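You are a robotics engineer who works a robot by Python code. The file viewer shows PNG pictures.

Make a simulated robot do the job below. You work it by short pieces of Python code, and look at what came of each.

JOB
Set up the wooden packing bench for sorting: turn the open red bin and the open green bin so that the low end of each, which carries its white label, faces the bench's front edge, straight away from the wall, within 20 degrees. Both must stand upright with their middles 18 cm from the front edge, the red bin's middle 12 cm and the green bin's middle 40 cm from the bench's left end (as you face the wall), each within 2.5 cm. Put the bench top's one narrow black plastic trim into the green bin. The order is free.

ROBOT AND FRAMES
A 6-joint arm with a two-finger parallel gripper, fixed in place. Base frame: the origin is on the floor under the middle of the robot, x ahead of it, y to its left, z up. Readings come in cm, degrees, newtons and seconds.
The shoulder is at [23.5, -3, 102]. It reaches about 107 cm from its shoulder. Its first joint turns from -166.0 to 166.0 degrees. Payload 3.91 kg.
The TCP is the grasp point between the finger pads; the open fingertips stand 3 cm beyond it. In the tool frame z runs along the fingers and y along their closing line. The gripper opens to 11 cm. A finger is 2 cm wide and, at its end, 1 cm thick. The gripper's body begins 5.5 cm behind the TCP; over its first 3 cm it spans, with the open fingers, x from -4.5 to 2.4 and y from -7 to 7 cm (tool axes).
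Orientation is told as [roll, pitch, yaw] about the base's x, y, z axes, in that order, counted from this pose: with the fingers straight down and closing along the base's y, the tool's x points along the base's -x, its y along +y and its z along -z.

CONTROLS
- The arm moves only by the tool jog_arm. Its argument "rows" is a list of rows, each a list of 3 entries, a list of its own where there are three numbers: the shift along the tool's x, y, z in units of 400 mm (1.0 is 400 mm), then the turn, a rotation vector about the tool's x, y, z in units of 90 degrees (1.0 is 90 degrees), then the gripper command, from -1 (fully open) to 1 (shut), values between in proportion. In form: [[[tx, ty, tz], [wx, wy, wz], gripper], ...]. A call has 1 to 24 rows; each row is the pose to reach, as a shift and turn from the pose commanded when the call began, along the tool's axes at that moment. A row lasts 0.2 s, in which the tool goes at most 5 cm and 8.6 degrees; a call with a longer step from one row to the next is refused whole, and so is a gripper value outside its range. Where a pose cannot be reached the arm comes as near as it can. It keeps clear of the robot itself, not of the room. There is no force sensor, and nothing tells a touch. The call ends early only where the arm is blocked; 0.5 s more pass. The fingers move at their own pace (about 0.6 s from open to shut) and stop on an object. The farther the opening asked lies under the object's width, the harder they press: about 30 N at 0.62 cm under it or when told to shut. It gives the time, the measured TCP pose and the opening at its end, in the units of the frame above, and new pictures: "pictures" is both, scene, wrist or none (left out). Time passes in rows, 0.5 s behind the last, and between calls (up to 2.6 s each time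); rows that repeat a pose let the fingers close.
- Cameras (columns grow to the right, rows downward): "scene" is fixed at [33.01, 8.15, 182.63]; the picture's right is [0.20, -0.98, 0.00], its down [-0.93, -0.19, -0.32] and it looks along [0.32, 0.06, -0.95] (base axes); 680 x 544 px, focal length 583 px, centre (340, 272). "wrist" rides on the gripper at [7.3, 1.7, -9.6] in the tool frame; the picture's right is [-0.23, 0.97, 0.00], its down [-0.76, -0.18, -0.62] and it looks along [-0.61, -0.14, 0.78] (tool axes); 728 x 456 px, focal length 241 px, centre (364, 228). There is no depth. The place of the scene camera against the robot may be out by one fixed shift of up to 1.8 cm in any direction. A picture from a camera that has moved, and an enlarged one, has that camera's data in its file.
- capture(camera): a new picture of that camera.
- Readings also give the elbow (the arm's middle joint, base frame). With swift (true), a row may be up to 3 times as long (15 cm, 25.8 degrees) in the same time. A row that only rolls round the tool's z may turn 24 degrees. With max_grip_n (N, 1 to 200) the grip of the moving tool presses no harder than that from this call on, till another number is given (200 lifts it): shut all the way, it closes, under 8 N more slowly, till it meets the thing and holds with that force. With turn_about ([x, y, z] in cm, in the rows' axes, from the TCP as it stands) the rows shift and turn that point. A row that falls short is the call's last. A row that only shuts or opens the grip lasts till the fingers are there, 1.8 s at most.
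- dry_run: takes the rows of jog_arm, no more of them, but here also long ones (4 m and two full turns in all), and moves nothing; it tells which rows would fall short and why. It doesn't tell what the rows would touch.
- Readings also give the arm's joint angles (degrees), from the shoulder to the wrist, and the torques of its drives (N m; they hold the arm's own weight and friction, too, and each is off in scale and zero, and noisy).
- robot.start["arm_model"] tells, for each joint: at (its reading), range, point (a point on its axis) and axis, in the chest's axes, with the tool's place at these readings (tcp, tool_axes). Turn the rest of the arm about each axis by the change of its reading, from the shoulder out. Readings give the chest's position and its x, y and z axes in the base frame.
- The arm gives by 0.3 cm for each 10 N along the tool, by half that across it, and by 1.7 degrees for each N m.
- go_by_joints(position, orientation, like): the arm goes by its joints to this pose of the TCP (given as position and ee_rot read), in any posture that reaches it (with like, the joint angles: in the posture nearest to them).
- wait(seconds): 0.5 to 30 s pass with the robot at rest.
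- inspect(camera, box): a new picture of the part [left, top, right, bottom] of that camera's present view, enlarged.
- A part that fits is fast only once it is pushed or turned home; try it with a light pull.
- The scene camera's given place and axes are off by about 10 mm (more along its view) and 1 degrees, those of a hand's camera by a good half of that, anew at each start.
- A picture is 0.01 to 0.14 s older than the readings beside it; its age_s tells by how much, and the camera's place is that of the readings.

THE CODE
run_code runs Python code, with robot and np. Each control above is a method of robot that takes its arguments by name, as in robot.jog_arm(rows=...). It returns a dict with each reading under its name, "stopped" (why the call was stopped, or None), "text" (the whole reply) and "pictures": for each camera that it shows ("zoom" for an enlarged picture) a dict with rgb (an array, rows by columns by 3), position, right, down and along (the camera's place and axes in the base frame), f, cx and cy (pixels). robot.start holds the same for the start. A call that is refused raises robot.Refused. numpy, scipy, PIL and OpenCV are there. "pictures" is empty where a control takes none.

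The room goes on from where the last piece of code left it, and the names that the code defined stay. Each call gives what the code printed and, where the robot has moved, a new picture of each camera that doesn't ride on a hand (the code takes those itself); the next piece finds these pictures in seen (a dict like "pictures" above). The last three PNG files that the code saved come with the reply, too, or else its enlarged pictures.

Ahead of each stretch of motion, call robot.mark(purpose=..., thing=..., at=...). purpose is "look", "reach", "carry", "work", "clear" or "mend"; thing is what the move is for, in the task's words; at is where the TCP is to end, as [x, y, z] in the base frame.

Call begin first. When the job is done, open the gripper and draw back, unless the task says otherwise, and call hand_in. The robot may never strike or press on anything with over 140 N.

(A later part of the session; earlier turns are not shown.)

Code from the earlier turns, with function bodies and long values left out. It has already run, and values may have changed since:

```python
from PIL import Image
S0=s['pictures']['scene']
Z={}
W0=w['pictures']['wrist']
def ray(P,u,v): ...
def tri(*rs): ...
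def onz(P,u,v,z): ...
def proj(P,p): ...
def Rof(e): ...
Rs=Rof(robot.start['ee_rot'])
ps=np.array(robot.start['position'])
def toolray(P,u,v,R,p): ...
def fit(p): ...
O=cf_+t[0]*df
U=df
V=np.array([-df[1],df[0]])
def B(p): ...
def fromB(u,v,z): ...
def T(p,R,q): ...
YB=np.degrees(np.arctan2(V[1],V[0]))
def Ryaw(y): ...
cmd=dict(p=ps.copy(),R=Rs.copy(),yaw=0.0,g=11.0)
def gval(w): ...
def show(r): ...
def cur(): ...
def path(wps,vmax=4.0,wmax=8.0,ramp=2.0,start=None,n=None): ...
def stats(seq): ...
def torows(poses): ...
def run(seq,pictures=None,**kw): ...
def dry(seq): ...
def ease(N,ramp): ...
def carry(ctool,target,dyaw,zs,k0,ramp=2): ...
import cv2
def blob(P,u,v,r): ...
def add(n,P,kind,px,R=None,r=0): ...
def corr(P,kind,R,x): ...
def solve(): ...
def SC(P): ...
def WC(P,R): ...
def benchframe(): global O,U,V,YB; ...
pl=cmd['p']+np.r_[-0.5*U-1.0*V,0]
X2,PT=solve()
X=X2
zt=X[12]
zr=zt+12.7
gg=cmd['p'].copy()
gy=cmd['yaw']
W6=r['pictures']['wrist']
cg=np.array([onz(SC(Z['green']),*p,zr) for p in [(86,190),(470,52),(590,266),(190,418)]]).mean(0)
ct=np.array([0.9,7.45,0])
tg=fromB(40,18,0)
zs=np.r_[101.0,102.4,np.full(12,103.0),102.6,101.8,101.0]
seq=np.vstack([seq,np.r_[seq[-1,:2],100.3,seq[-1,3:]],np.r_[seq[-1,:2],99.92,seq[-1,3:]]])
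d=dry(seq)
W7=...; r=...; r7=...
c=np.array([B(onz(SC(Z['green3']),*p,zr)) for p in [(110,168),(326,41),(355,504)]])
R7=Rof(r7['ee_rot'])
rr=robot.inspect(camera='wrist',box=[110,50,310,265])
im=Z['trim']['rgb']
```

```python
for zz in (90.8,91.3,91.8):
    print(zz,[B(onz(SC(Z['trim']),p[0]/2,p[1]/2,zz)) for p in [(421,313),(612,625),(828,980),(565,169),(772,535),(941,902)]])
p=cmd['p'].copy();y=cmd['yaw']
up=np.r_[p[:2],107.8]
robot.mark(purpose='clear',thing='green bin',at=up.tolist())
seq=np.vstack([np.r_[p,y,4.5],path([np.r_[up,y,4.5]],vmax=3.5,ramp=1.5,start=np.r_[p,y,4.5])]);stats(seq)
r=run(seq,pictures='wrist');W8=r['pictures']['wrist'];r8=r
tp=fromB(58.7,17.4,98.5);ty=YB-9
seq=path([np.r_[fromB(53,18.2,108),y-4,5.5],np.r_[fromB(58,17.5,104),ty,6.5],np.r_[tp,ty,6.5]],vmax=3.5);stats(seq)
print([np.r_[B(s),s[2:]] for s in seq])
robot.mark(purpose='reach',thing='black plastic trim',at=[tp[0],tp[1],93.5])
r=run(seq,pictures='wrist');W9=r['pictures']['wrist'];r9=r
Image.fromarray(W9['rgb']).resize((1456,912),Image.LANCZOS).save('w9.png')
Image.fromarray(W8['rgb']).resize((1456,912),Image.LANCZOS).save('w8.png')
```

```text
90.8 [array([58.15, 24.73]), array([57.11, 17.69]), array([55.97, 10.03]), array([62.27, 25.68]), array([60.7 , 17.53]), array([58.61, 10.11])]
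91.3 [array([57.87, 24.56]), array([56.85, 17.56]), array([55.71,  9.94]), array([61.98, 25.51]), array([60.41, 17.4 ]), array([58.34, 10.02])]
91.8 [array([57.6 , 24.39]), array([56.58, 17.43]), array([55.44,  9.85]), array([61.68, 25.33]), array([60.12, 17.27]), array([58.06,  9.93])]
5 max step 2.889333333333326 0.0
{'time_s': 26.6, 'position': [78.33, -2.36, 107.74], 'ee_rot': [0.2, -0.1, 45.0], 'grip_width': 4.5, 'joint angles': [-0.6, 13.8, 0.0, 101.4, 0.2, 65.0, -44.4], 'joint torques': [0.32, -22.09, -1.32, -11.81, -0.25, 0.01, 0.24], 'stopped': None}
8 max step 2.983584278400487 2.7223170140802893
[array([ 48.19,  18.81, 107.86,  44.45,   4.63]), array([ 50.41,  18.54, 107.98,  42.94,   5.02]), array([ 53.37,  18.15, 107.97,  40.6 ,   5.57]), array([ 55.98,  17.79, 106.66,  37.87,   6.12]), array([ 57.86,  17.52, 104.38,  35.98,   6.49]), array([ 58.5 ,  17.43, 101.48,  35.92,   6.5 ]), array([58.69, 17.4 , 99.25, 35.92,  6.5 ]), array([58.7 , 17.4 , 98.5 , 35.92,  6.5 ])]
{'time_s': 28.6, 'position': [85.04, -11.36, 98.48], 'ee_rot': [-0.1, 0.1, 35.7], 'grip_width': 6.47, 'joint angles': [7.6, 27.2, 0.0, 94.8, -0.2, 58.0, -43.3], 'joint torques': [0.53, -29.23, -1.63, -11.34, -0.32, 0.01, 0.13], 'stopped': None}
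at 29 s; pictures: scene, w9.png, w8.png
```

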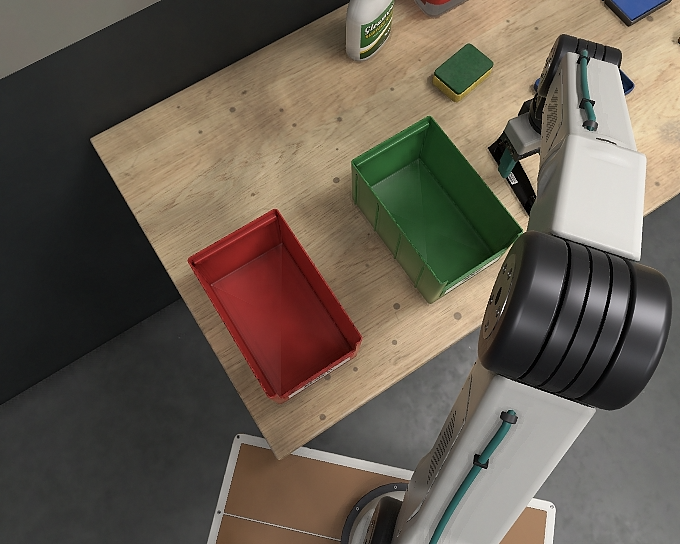

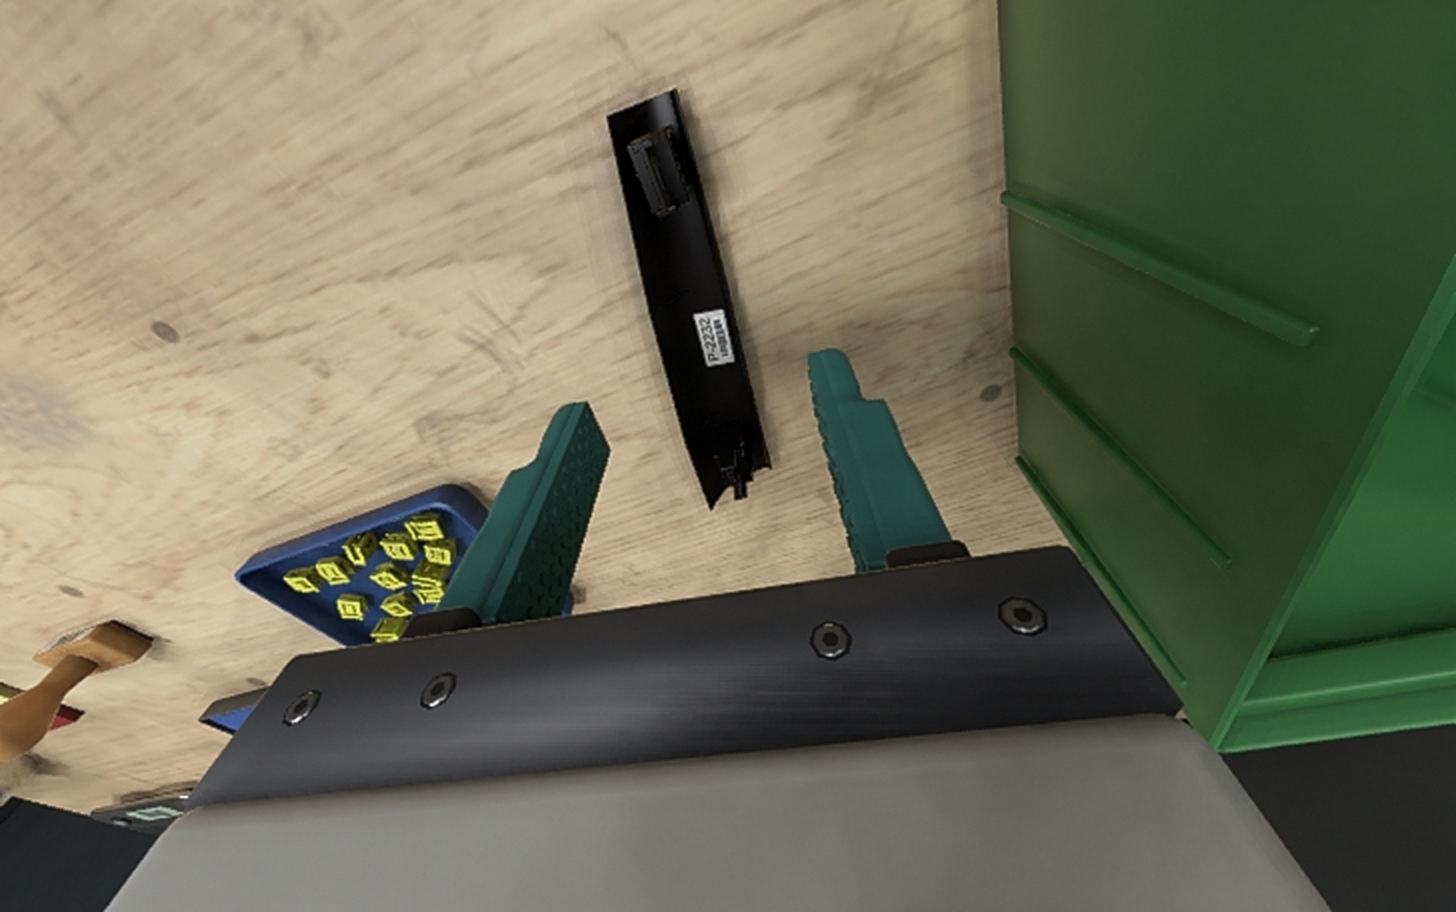

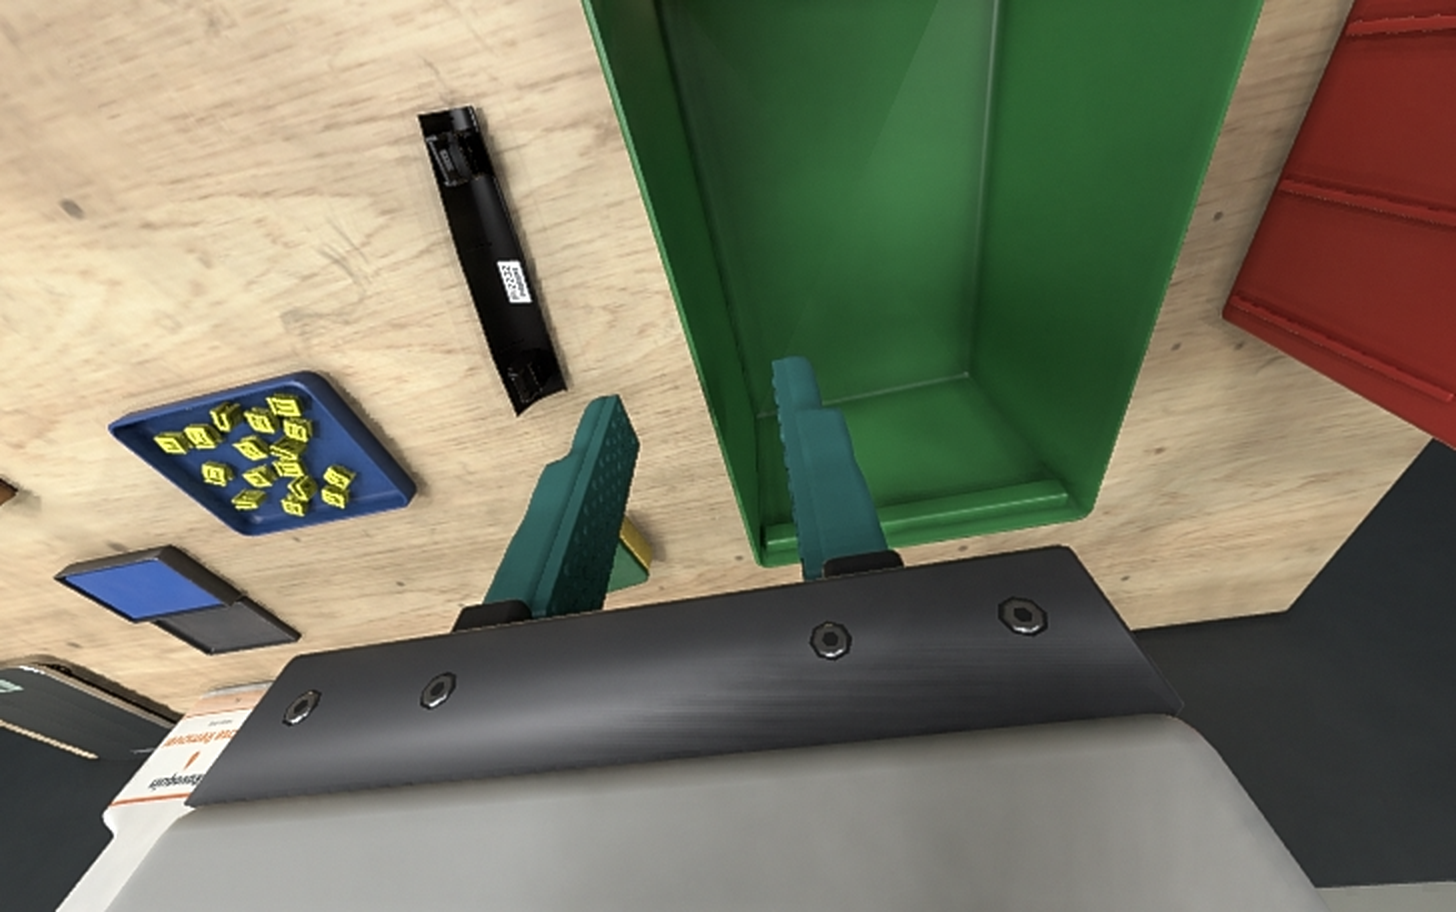

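```python
R8=Rof(r8['ee_rot']);R9=Rof(r9['ee_rot']);p9=np.array(r9['position'])
C7,C8,C9=WC(W7,R7),WC(W8,R8),WC(W9,R9)
h=lambda a:(a[0]/2,a[1]/2)
for n,a,b,c,s_ in [('label',(451,348),(514,282),(714,338),(326,298)),('wideL',(528,471),(567,390),(772,468),(211,156)),('wideR',(467,504),(518,415),(711,509),(283,84)),('narR',(291,138),(418,116),(607,116),(470,451)),('narL',(375,124),(473,105),(677,88),(414,490))]:
    p,e=tri(ray(C7,*h(a)),ray(C8,*h(b)),ray(C9,*h(c)));print(n,p,e,B(p),R9.T@(p-p9), tri(ray(C9,*h(c)),ray(SC(Z['trim']),*s_))[0])
print('knot',tri(ray(C8,*blob(W8,36,104,8)),ray(C9,*blob(W9,82,166,9))))
print('rib foot',onz(C9,*h((1003,197)),zt))
for px,zz in [((642,290),91.7),((655,335),91.7),((668,385),91.7),((722,270),90.9),((737,330),90.9),((750,385),90.9)]:
    print(px,R9.T@(onz(C9,*h(px),zz)-p9))
rr=robot.inspect(camera='wrist',box=[260,30,440,270]);im=rr['pictures']['zoom']['rgb'];Image.fromarray((255*(im/255.)**0.55).astype(np.uint8)).resize((1456,912),Image.LANCZOS).save('z_tw.png')
```

```text
label [ 85.31 -11.    90.47] [0.12, 0.11, 0.04] [58.44 17.82] [-0.44  0.15  8.01] [ 85.52 -10.97  89.95]
wideL [90.26 -6.06 90.67] [0.07, 0.1, 0.07] [58.44 24.82] [-7.35  1.26  7.79] [90.33 -6.01 90.5 ]
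wideR [93.   -8.07 91.68] [0.11, 0.13, 0.08] [61.79 25.34] [-8.39 -1.96  6.79] [93.12 -8.07 91.59]
narR [ 79.69 -16.46  91.68] [0.12, 0.11, 0.03] [58.34 10.  ] [ 7.31 -1.01  6.81] [ 79.78 -16.53  91.13]
narL [ 78.39 -14.93  90.38] [0.15, 0.14, 0.02] [56.34 10.16] [7.47 0.99 8.11] [ 78.42 -14.97  90.02]
knot (array([ 91.2 , -28.78,  92.89]), [0.04, 0.04])
rib foot [76.96 -3.87 90.21]
(642, 290) [ 2.41 -1.72  6.79]
(655, 335) [ 0.73 -1.81  6.78]
(668, 385) [-1.39 -1.98  6.78]
(722, 270) [2.2  1.08 7.58]
(737, 330) [-0.12  1.11  7.58]
(750, 385) [-2.59  1.11  7.57]
at 29 s; pictures: z_tw.png
```

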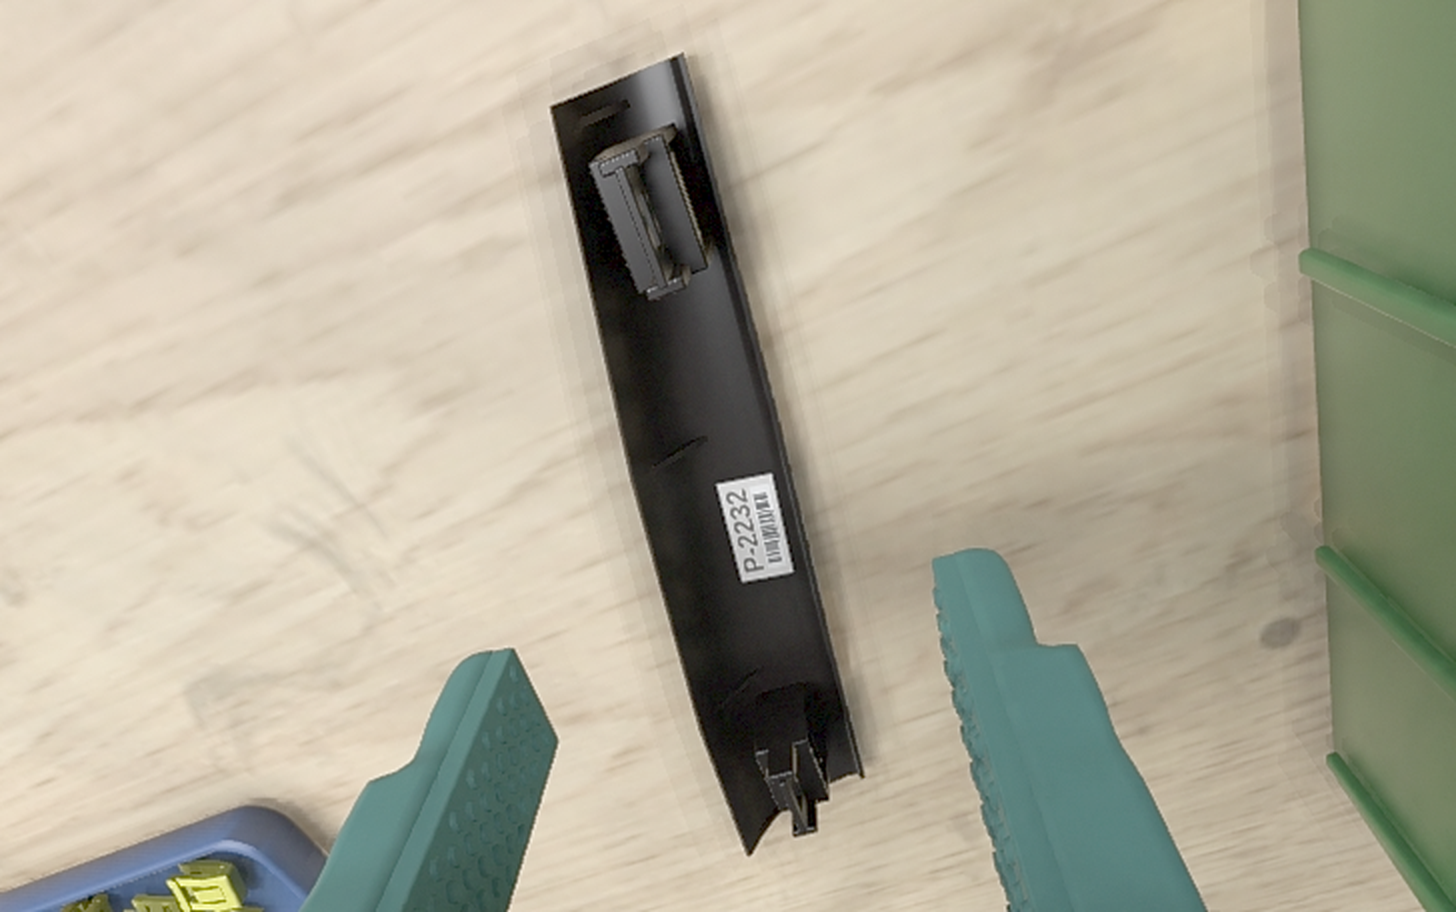

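```python
ZW=WC(rr['pictures']['zoom'],R9)
def tp_(P,px,R,p,z):
    o,d=toolray(P,*px,R,p);return o+d*(z-o[2])/d[2]
for z in (2.5,3,3.5):
    a=tp_(ZW,h((513,650)),R9,p9,z);b=tp_(ZW,h((934,560)),R9,p9,z);c=tp_(ZW,h((558,740)),R9,p9,z);print(z,a,b,c,b[1]-a[1])
print(B(onz(C8,*blob(W8,36,104,8),zt)),B(onz(C9,*blob(W9,82,166,9),zt)),[B(onz(SC(S0),*h(p),zt)) for p in [(1263,318),(1313,367)]])
# dense check of the bench height: wood grain between two hand pictures
def warp(P,z,us,vs):
    uu,vv=np.meshgrid(us,vs);pts=np.dstack([O[0]+uu*U[0]+vv*V[0],O[1]+uu*U[1]+vv*V[1],np.full_like(uu,z)])-P['position']
    d=pts@P['along'];mx=P['cx']-.5+P['f']*(pts@P['right'])/d;my=P['cy']-.5+P['f']*(pts@P['down'])/d
    g=cv2.remap(P['rgb'].astype(np.float32).mean(2),mx.astype(np.float32),my.astype(np.float32),cv2.INTER_LINEAR)
    return cv2.GaussianBlur(g,(0,0),1.2)-cv2.GaussianBlur(g,(0,0),8)
us=np.arange(64,73,.1);vs=np.arange(10,22,.1)
for nm,A,Bq in [('7-9',C7,C9),('8-9',C8,C9),('7-8',C7,C8)]:
    best=[]
    for z in np.arange(89,91.5,.05):
        a=warp(A,z,us,vs);b=warp(Bq,z,us,vs);m=cv2.matchTemplate(a,b[3:-3,:],cv2.TM_CCOEFF_NORMED);best.append((m.max(),z,m.argmax()))
    print(nm,max(best))
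```

```text
2.5 [ 0.88 -3.39  2.5 ] [0.92 3.31 2.5 ] [-0.97 -3.38  2.5 ] 6.700321652842401
3 [ 0.62 -3.63  3.  ] [0.65 3.34 3.  ] [-1.31 -3.61  3.  ] 6.9708029579369
3.5 [ 0.35 -3.87  3.5 ] [0.39 3.37 3.5 ] [-1.66 -3.85  3.5 ] 7.241284263031402
[78.49  9.19] [78.66  9.32] [array([78.2 ,  9.35]), array([78.58,  3.39])]
7-9 (np.float32(0.3059813), np.float64(89.84999999999995), np.int64(4))
8-9 (np.float32(0.3580222), np.float64(91.09999999999988), np.int64(3))
7-8 (np.float32(0.94120103), np.float64(90.04999999999994), np.int64(6))
at 29 s; pictures: none, as the robot has not moved
```

```python
tiles=[]
spots=[(W0,(258,208)),(W0,(446,168)),(W8,(308,198)),(W8,(386,181)),(W9,(292,201)),(W9,(404,177))]
for P,(u,v) in spots:
    im=P['rgb'][v-12:v+28,u-20:u+20];im=(255*(im/255.)**0.7).astype(np.uint8)
    tiles.append(cv2.resize(im,(400,400),interpolation=cv2.INTER_CUBIC))
Image.fromarray(np.vstack([np.hstack(tiles[0::2]),np.hstack(tiles[1::2])])).save('tips.png')
```

```text
at 29 s; pictures: tips.png
```

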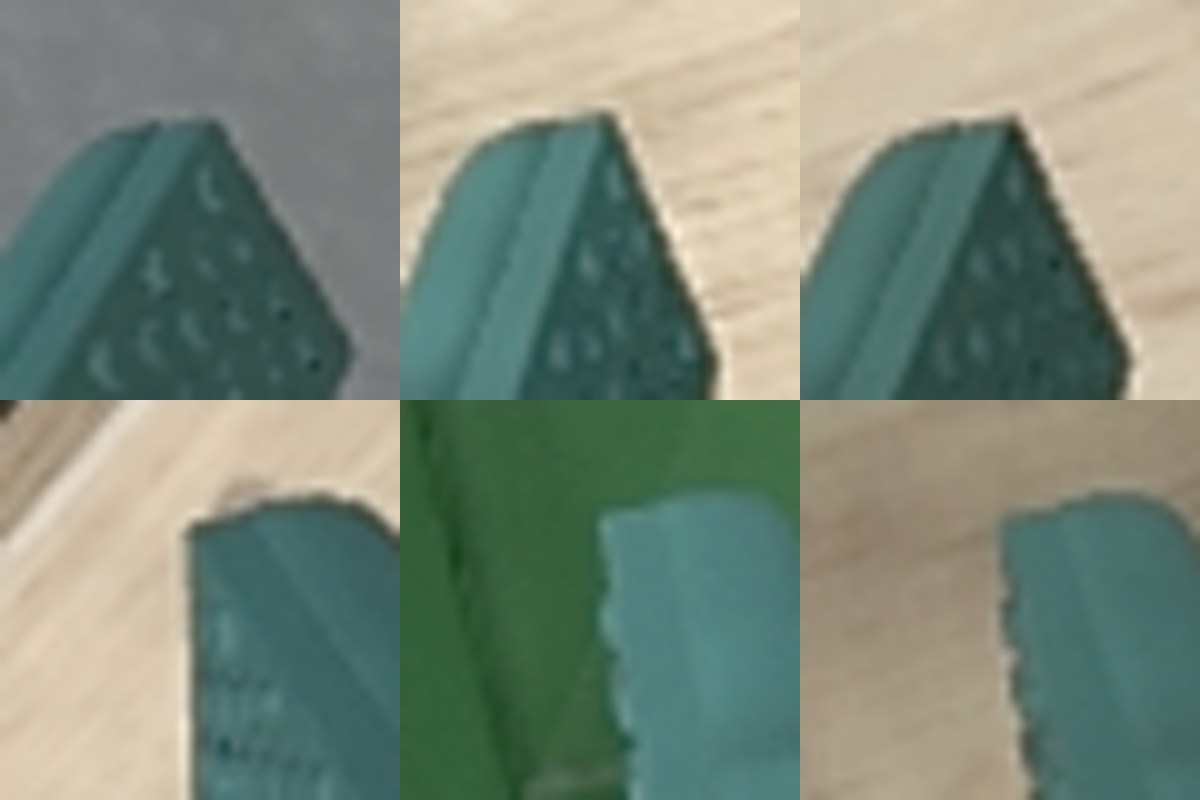

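```python
loc=[(218,120),(187,127),(211,113),(199,114),(216,115),(201,120)]
px=[(u-20+a/10,v-12+b/10) for (P,(u,v)),(a,b) in zip(spots,loc)]
cs=[(WC(W0,Rs),Rs,ps,11.01),(C8,R8,np.array(r8['position']),4.5),(C9,R9,p9,6.47)]
for z in (2,2.5,3):
    print(z,[(round(float(tp_(c,px[2*i+1],R,p,z)[1]-tp_(c,px[2*i],R,p,z)[1]-w),2),tp_(c,px[2*i],R,p,z)[0].round(2)) for i,(c,R,p,w) in enumerate(cs)])
```

```text
2 [(-0.3, np.float64(1.25)), (-0.06, np.float64(1.19)), (-0.07, np.float64(1.18))]
2.5 [(0.15, np.float64(0.99)), (0.13, np.float64(0.92)), (0.2, np.float64(0.92))]
3 [(0.6, np.float64(0.72)), (0.32, np.float64(0.66)), (0.47, np.float64(0.65))]
at 29 s; pictures: none, as the robot has not moved
```

```python
tg_=cmd['p']+cmd['R']@np.array([-0.3,-0.35,0]);tg_[2]=92.9;ty=cmd['yaw']-2
seq=path([np.r_[tg_,ty,5.5]],vmax=2.2)
seq=np.vstack([seq,np.r_[tg_,ty,0]]);stats(seq)
r=run(seq,pictures='wrist',max_grip_n=15)
W10=r['pictures']['wrist'];r10=r
Image.fromarray((255*(W10['rgb']/255.)**0.7).astype(np.uint8)).resize((1456,912),Image.LANCZOS).save('w10.png')
```

```text
6 max step 1.8729803937990204 0.6666666666666643
{'time_s': 31.8, 'position': [85.64, -11.62, 92.95], 'ee_rot': [0.1, 0.0, 34.1], 'grip_width': 3.01, 'joint angles': [7.8, 31.7, 0.0, 95.8, 0.1, 52.5, -41.9], 'joint torques': [1.02, -27.33, -1.26, -10.35, -0.21, 0.04, 0.11], 'stopped': None}
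at 32 s; pictures: scene, w10.png
```

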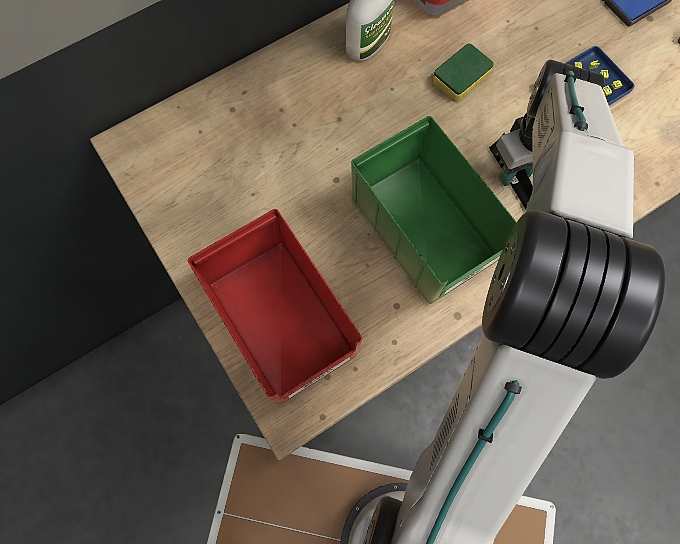

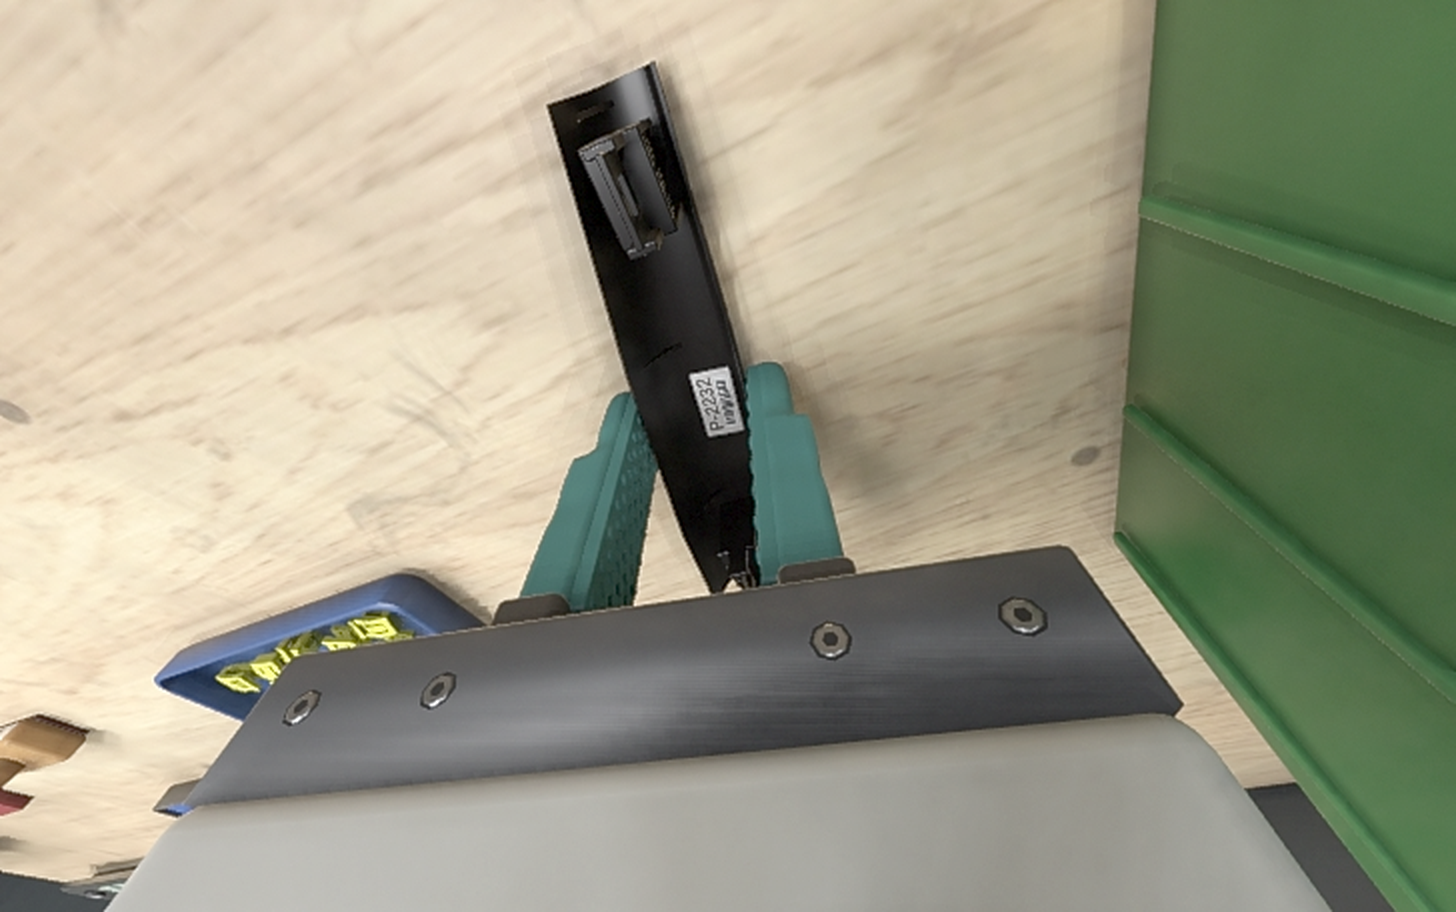

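```python
b0=B(cmd['p']);y0=cmd['yaw'];pt=fromB(40.1,18.0,93.4)
wps=[np.r_[fromB(b0[0],b0[1],102),y0+1,0],np.r_[fromB(55.5,17.8,108),y0+4,0],np.r_[fromB(49,18,109.3),y0+8,0],np.r_[fromB(42.3,18,108),YB,0],np.r_[fromB(40.1,18,103),YB,0],np.r_[pt[:2],94.6,YB,0]]
seq=path(wps,vmax=3.2)
seq=np.vstack([seq,np.r_[pt[:2],93.9,YB,0],np.r_[pt,YB,0]])
seq[-3,2]=94.7 if seq[-4,2]>95.2 else seq[-3,2]
stats(seq);print(np.array([np.r_[B(s),s[2:]] for s in seq]))
d=dry(seq)
if 'every row' in d['text']:
    robot.mark(purpose='carry',thing='black plastic trim',at=pt.tolist())
    r=run(seq,pictures='wrist')
    W11=r['pictures']['wrist'];r11=r
    Image.fromarray((255*(W11['rgb']/255.)**0.7).astype(np.uint8)).resize((1456,912),Image.LANCZOS).save('w11.png')
```

```text
18 max step 3.1368607838579408 2.0014877111612535
[[ 59.09  17.64  93.68  33.93   0.  ]
 [ 59.09  17.64  96.04  34.05   0.  ]
 [ 59.09  17.64  99.17  34.43   0.  ]
 [ 59.08  17.64 102.31  34.99   0.  ]
 [ 58.05  17.69 105.25  36.01   0.  ]
 [ 56.07  17.78 107.65  37.5    0.  ]
 [ 53.16  17.89 108.77  39.51   0.  ]
 [ 50.06  17.98 109.26  41.35   0.  ]
 [ 46.93  18.02 109.17  43.01   0.  ]
 [ 43.85  18.01 108.59  44.51   0.  ]
 [ 41.33  18.   106.92  44.92   0.  ]
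 [ 40.21  18.   104.    44.92   0.  ]
 [ 40.1   18.   100.87  44.92   0.  ]
 [ 40.1   18.    97.74  44.92   0.  ]
 [ 40.1   18.    95.38  44.92   0.  ]
 [ 40.1   18.    94.7   44.92   0.  ]
 [ 40.1   18.    93.9   44.92   0.  ]
 [ 40.1   18.    93.4   44.92   0.  ]]
every row is in reach
{'time_s': 35.7, 'position': [72.43, 2.02, 93.4], 'ee_rot': [0.1, 0.0, 45.1], 'grip_width': 2.98, 'joint angles': [-5.9, 16.8, 0.0, 119.2, 0.1, 44.1, -39.2], 'joint torques': [0.65, -22.35, -1.84, -10.58, -0.38, 0.14, 0.25], 'stopped': None}
at 36 s; pictures: scene, w11.png
```

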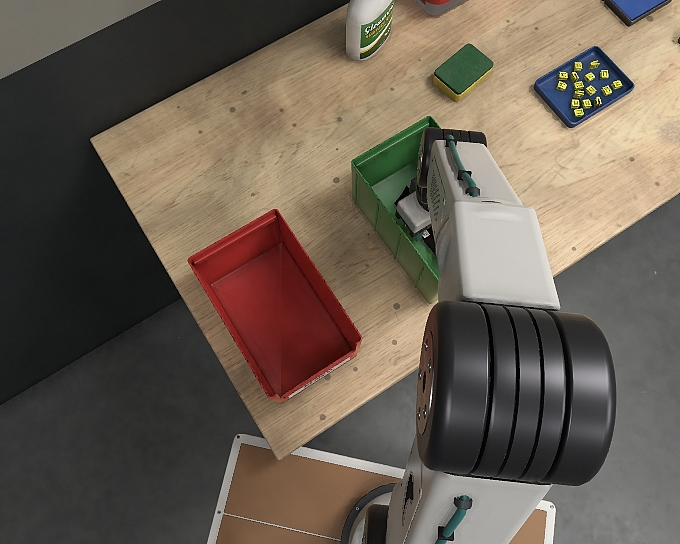

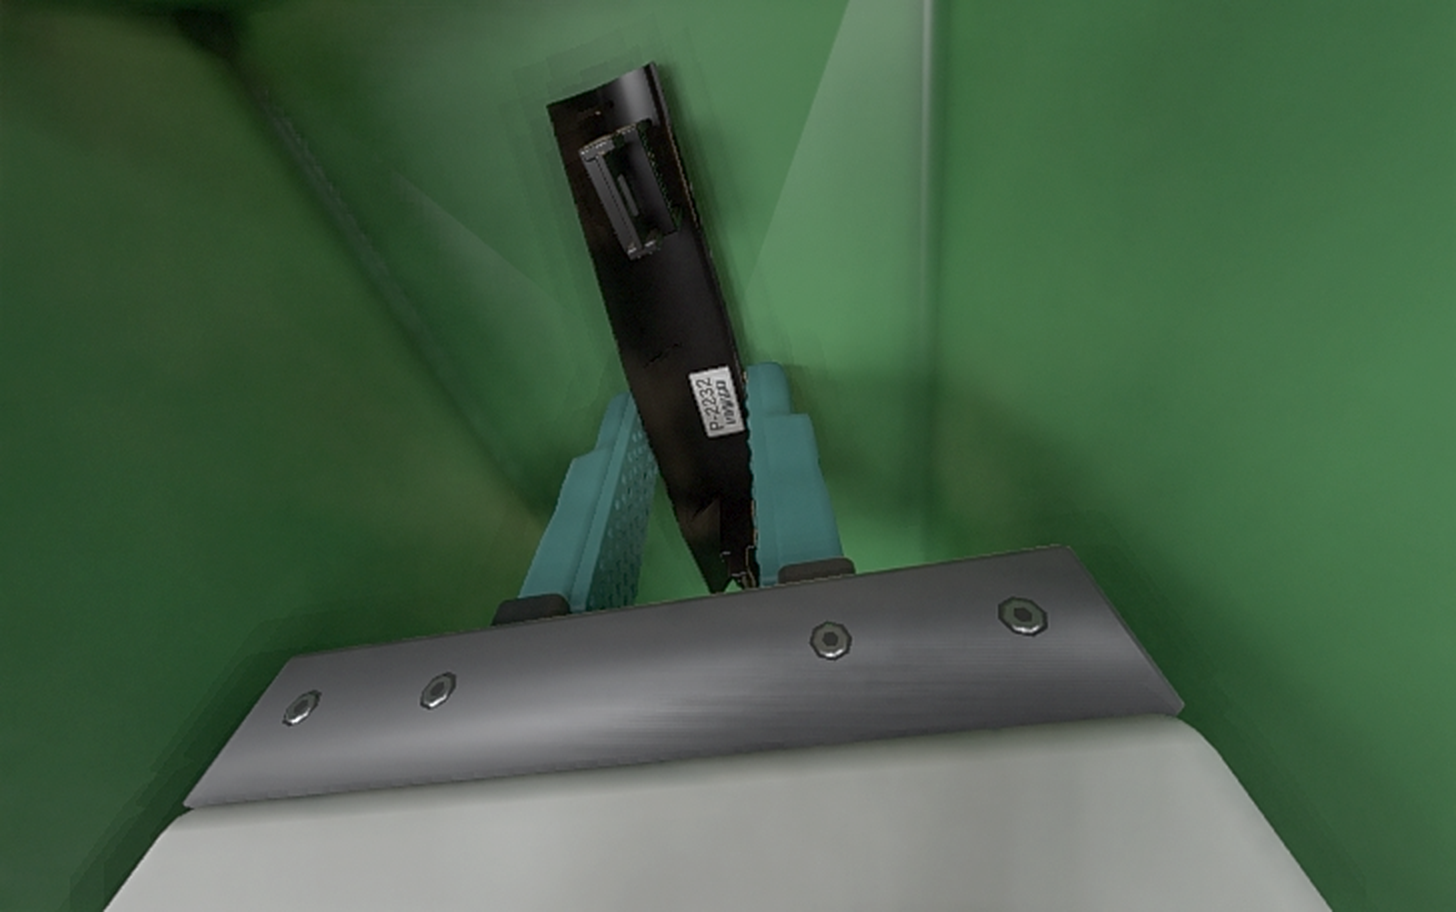

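```python
p=cmd['p'].copy();y=cmd['yaw'];end=np.array([60,-17,117.])
st=np.r_[p,y,5.5]
seq=path([np.r_[p[:2],106.5,y,5.5],np.r_[p[0]-2,p[1]-3.5,113,y-3,8],np.r_[end,y-15,11]],vmax=3.8,start=st)
seq=np.vstack([st,seq]);stats(seq);print(seq)
robot.mark(purpose='clear',thing='black plastic trim',at=end.tolist())
r=run(seq,pictures='both')
Image.fromarray(r['pictures']['wrist']['rgb']).resize((1456,912),Image.LANCZOS).save('w12.png')
rr=robot.inspect(camera='scene',box=[330,105,550,315]);Z['green4']=rr['pictures']['zoom'];Image.fromarray(Z['green4']['rgb']).save('z_green4.png')
rr=robot.inspect(camera='scene',box=[170,200,390,410]);Z['red5']=rr['pictures']['zoom'];Image.fromarray(Z['red5']['rgb']).save('z_red5.png')
```

```text
14 max step 3.6746565161903106 2.2901744892230482
[[ 72.48   2.11  93.4   44.92   5.5 ]
 [ 72.48   2.11  94.32  44.92   5.5 ]
 [ 72.48   2.11  97.07  44.92   5.5 ]
 [ 72.48   2.11 100.75  44.92   5.5 ]
 [ 72.48   2.11 104.42  44.92   5.5 ]
 [ 72.34   1.85 108.07  44.7    5.73]
 [ 71.45   0.28 111.24  43.34   7.01]
 [ 70.    -2.19 113.49  41.27   8.3 ]
 [ 68.18  -5.05 114.89  38.98   9.23]
 [ 66.22  -8.   115.88  36.69   9.95]
 [ 64.19 -10.99 116.53  34.42  10.48]
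 [ 62.11 -13.99 116.89  32.16  10.82]
 [ 60.53 -16.25 116.99  30.48  10.97]
 [ 60.   -17.   117.    29.92  11.  ]]
{'time_s': 39.4, 'position': [59.99, -17.0, 116.8], 'ee_rot': [0.0, 0.0, 30.1], 'grip_width': 10.8, 'joint angles': [21.0, -10.1, 0.0, 115.9, 0.0, 74.1, -51.2], 'joint torques': [0.02, -10.82, -1.43, -12.89, -0.39, -0.01, 0.21], 'stopped': None}
at 39 s; pictures: scene, w12.png, z_green4.png, z_red5.png
```

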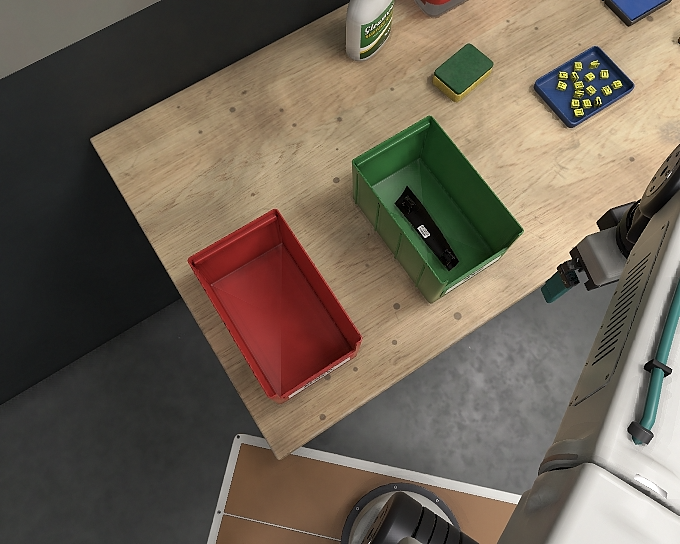

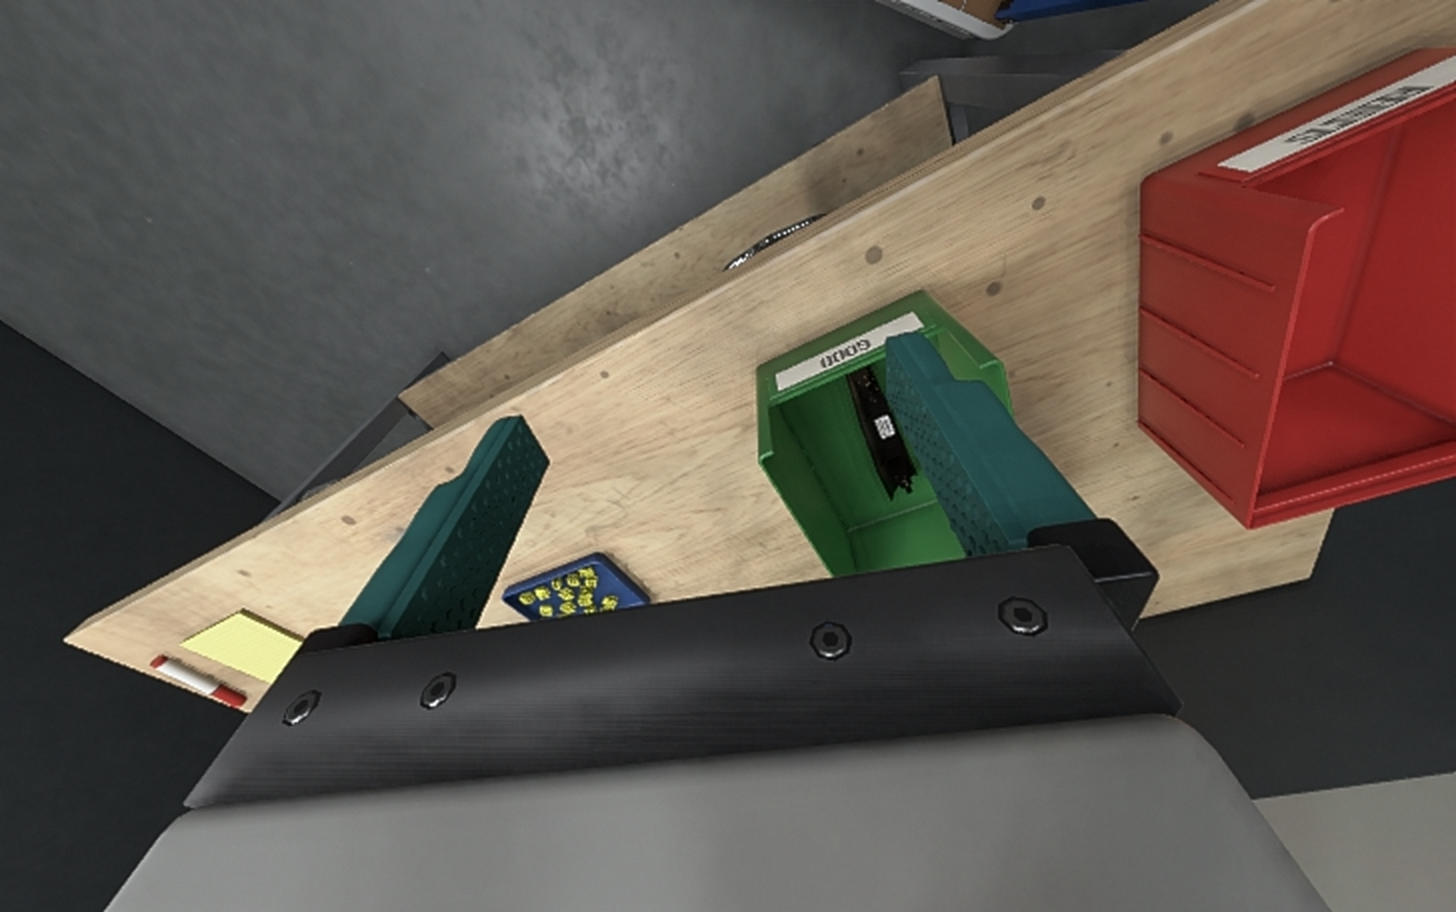

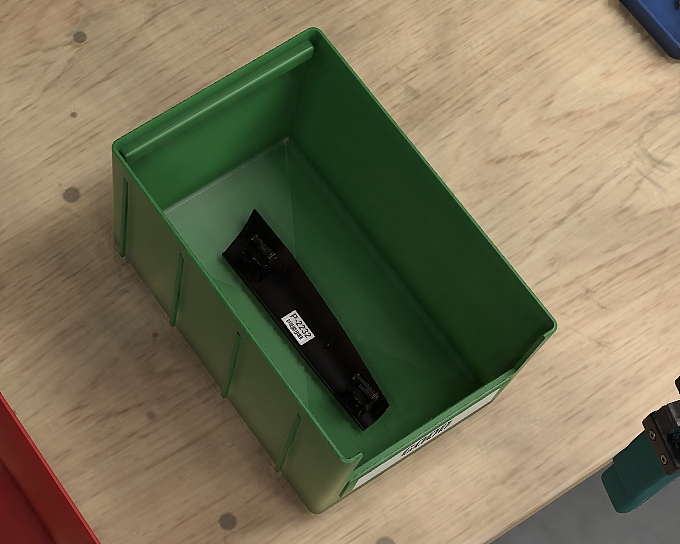

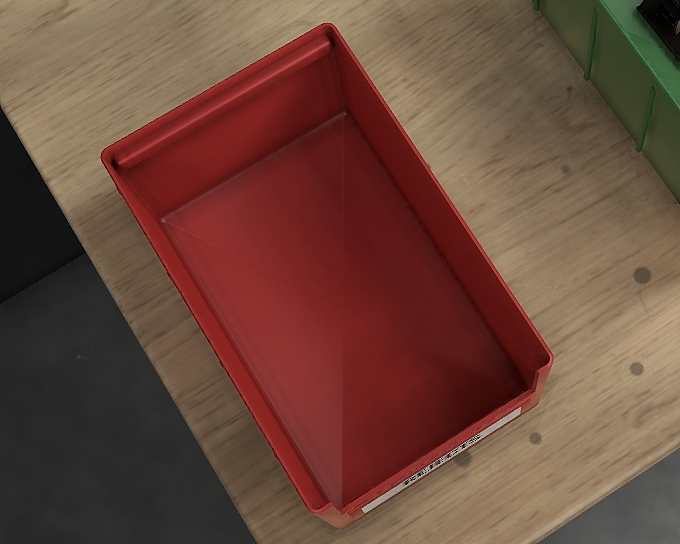

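```python
for n,P,px in [('red',Z['red5'],[(100,153),(331,21),(554,359),(311,515)]),('green',Z['green4'],[(111,144),(315,26),(558,326),(346,464)])]:
    c=np.array([B(onz(SC(P),*p,zr)) for p in px]);d=(c[0]+c[1]-c[2]-c[3])
    print(n,c.mean(0),'angle',np.degrees(np.arctan2(d[0],d[1])))
R12=Rof(r['ee_rot']);C12=WC(r['pictures']['wrist'],R12)
print('green foot by hand cam',[B(onz(C12,*h(p),zt)) for p in [(757,367),(923,290)]],'red foot',[B(onz(C12,*h(p),zt)) for p in [(1141,180),(1139,425)]],'edge',[B(onz(C12,*h(p),zt)) for p in [(64,641),(1262,0),(1311,578)]])
```

```text
red [11.78 18.17] angle 0.5926491585533828
green [40.27 18.54] angle 0.10086360177135459
green foot by hand cam [array([47.29,  7.35]), array([33.35,  7.4 ])] red foot [array([18.77,  6.85]), array([18.87, 29.18])] edge [array([150.29,   0.42]), array([12.9 ,  0.11]), array([ 0.42, 64.49])]
at 39 s; pictures: none, as the robot has not moved
```

Request:
hand_in()

```text
Handed in.
```

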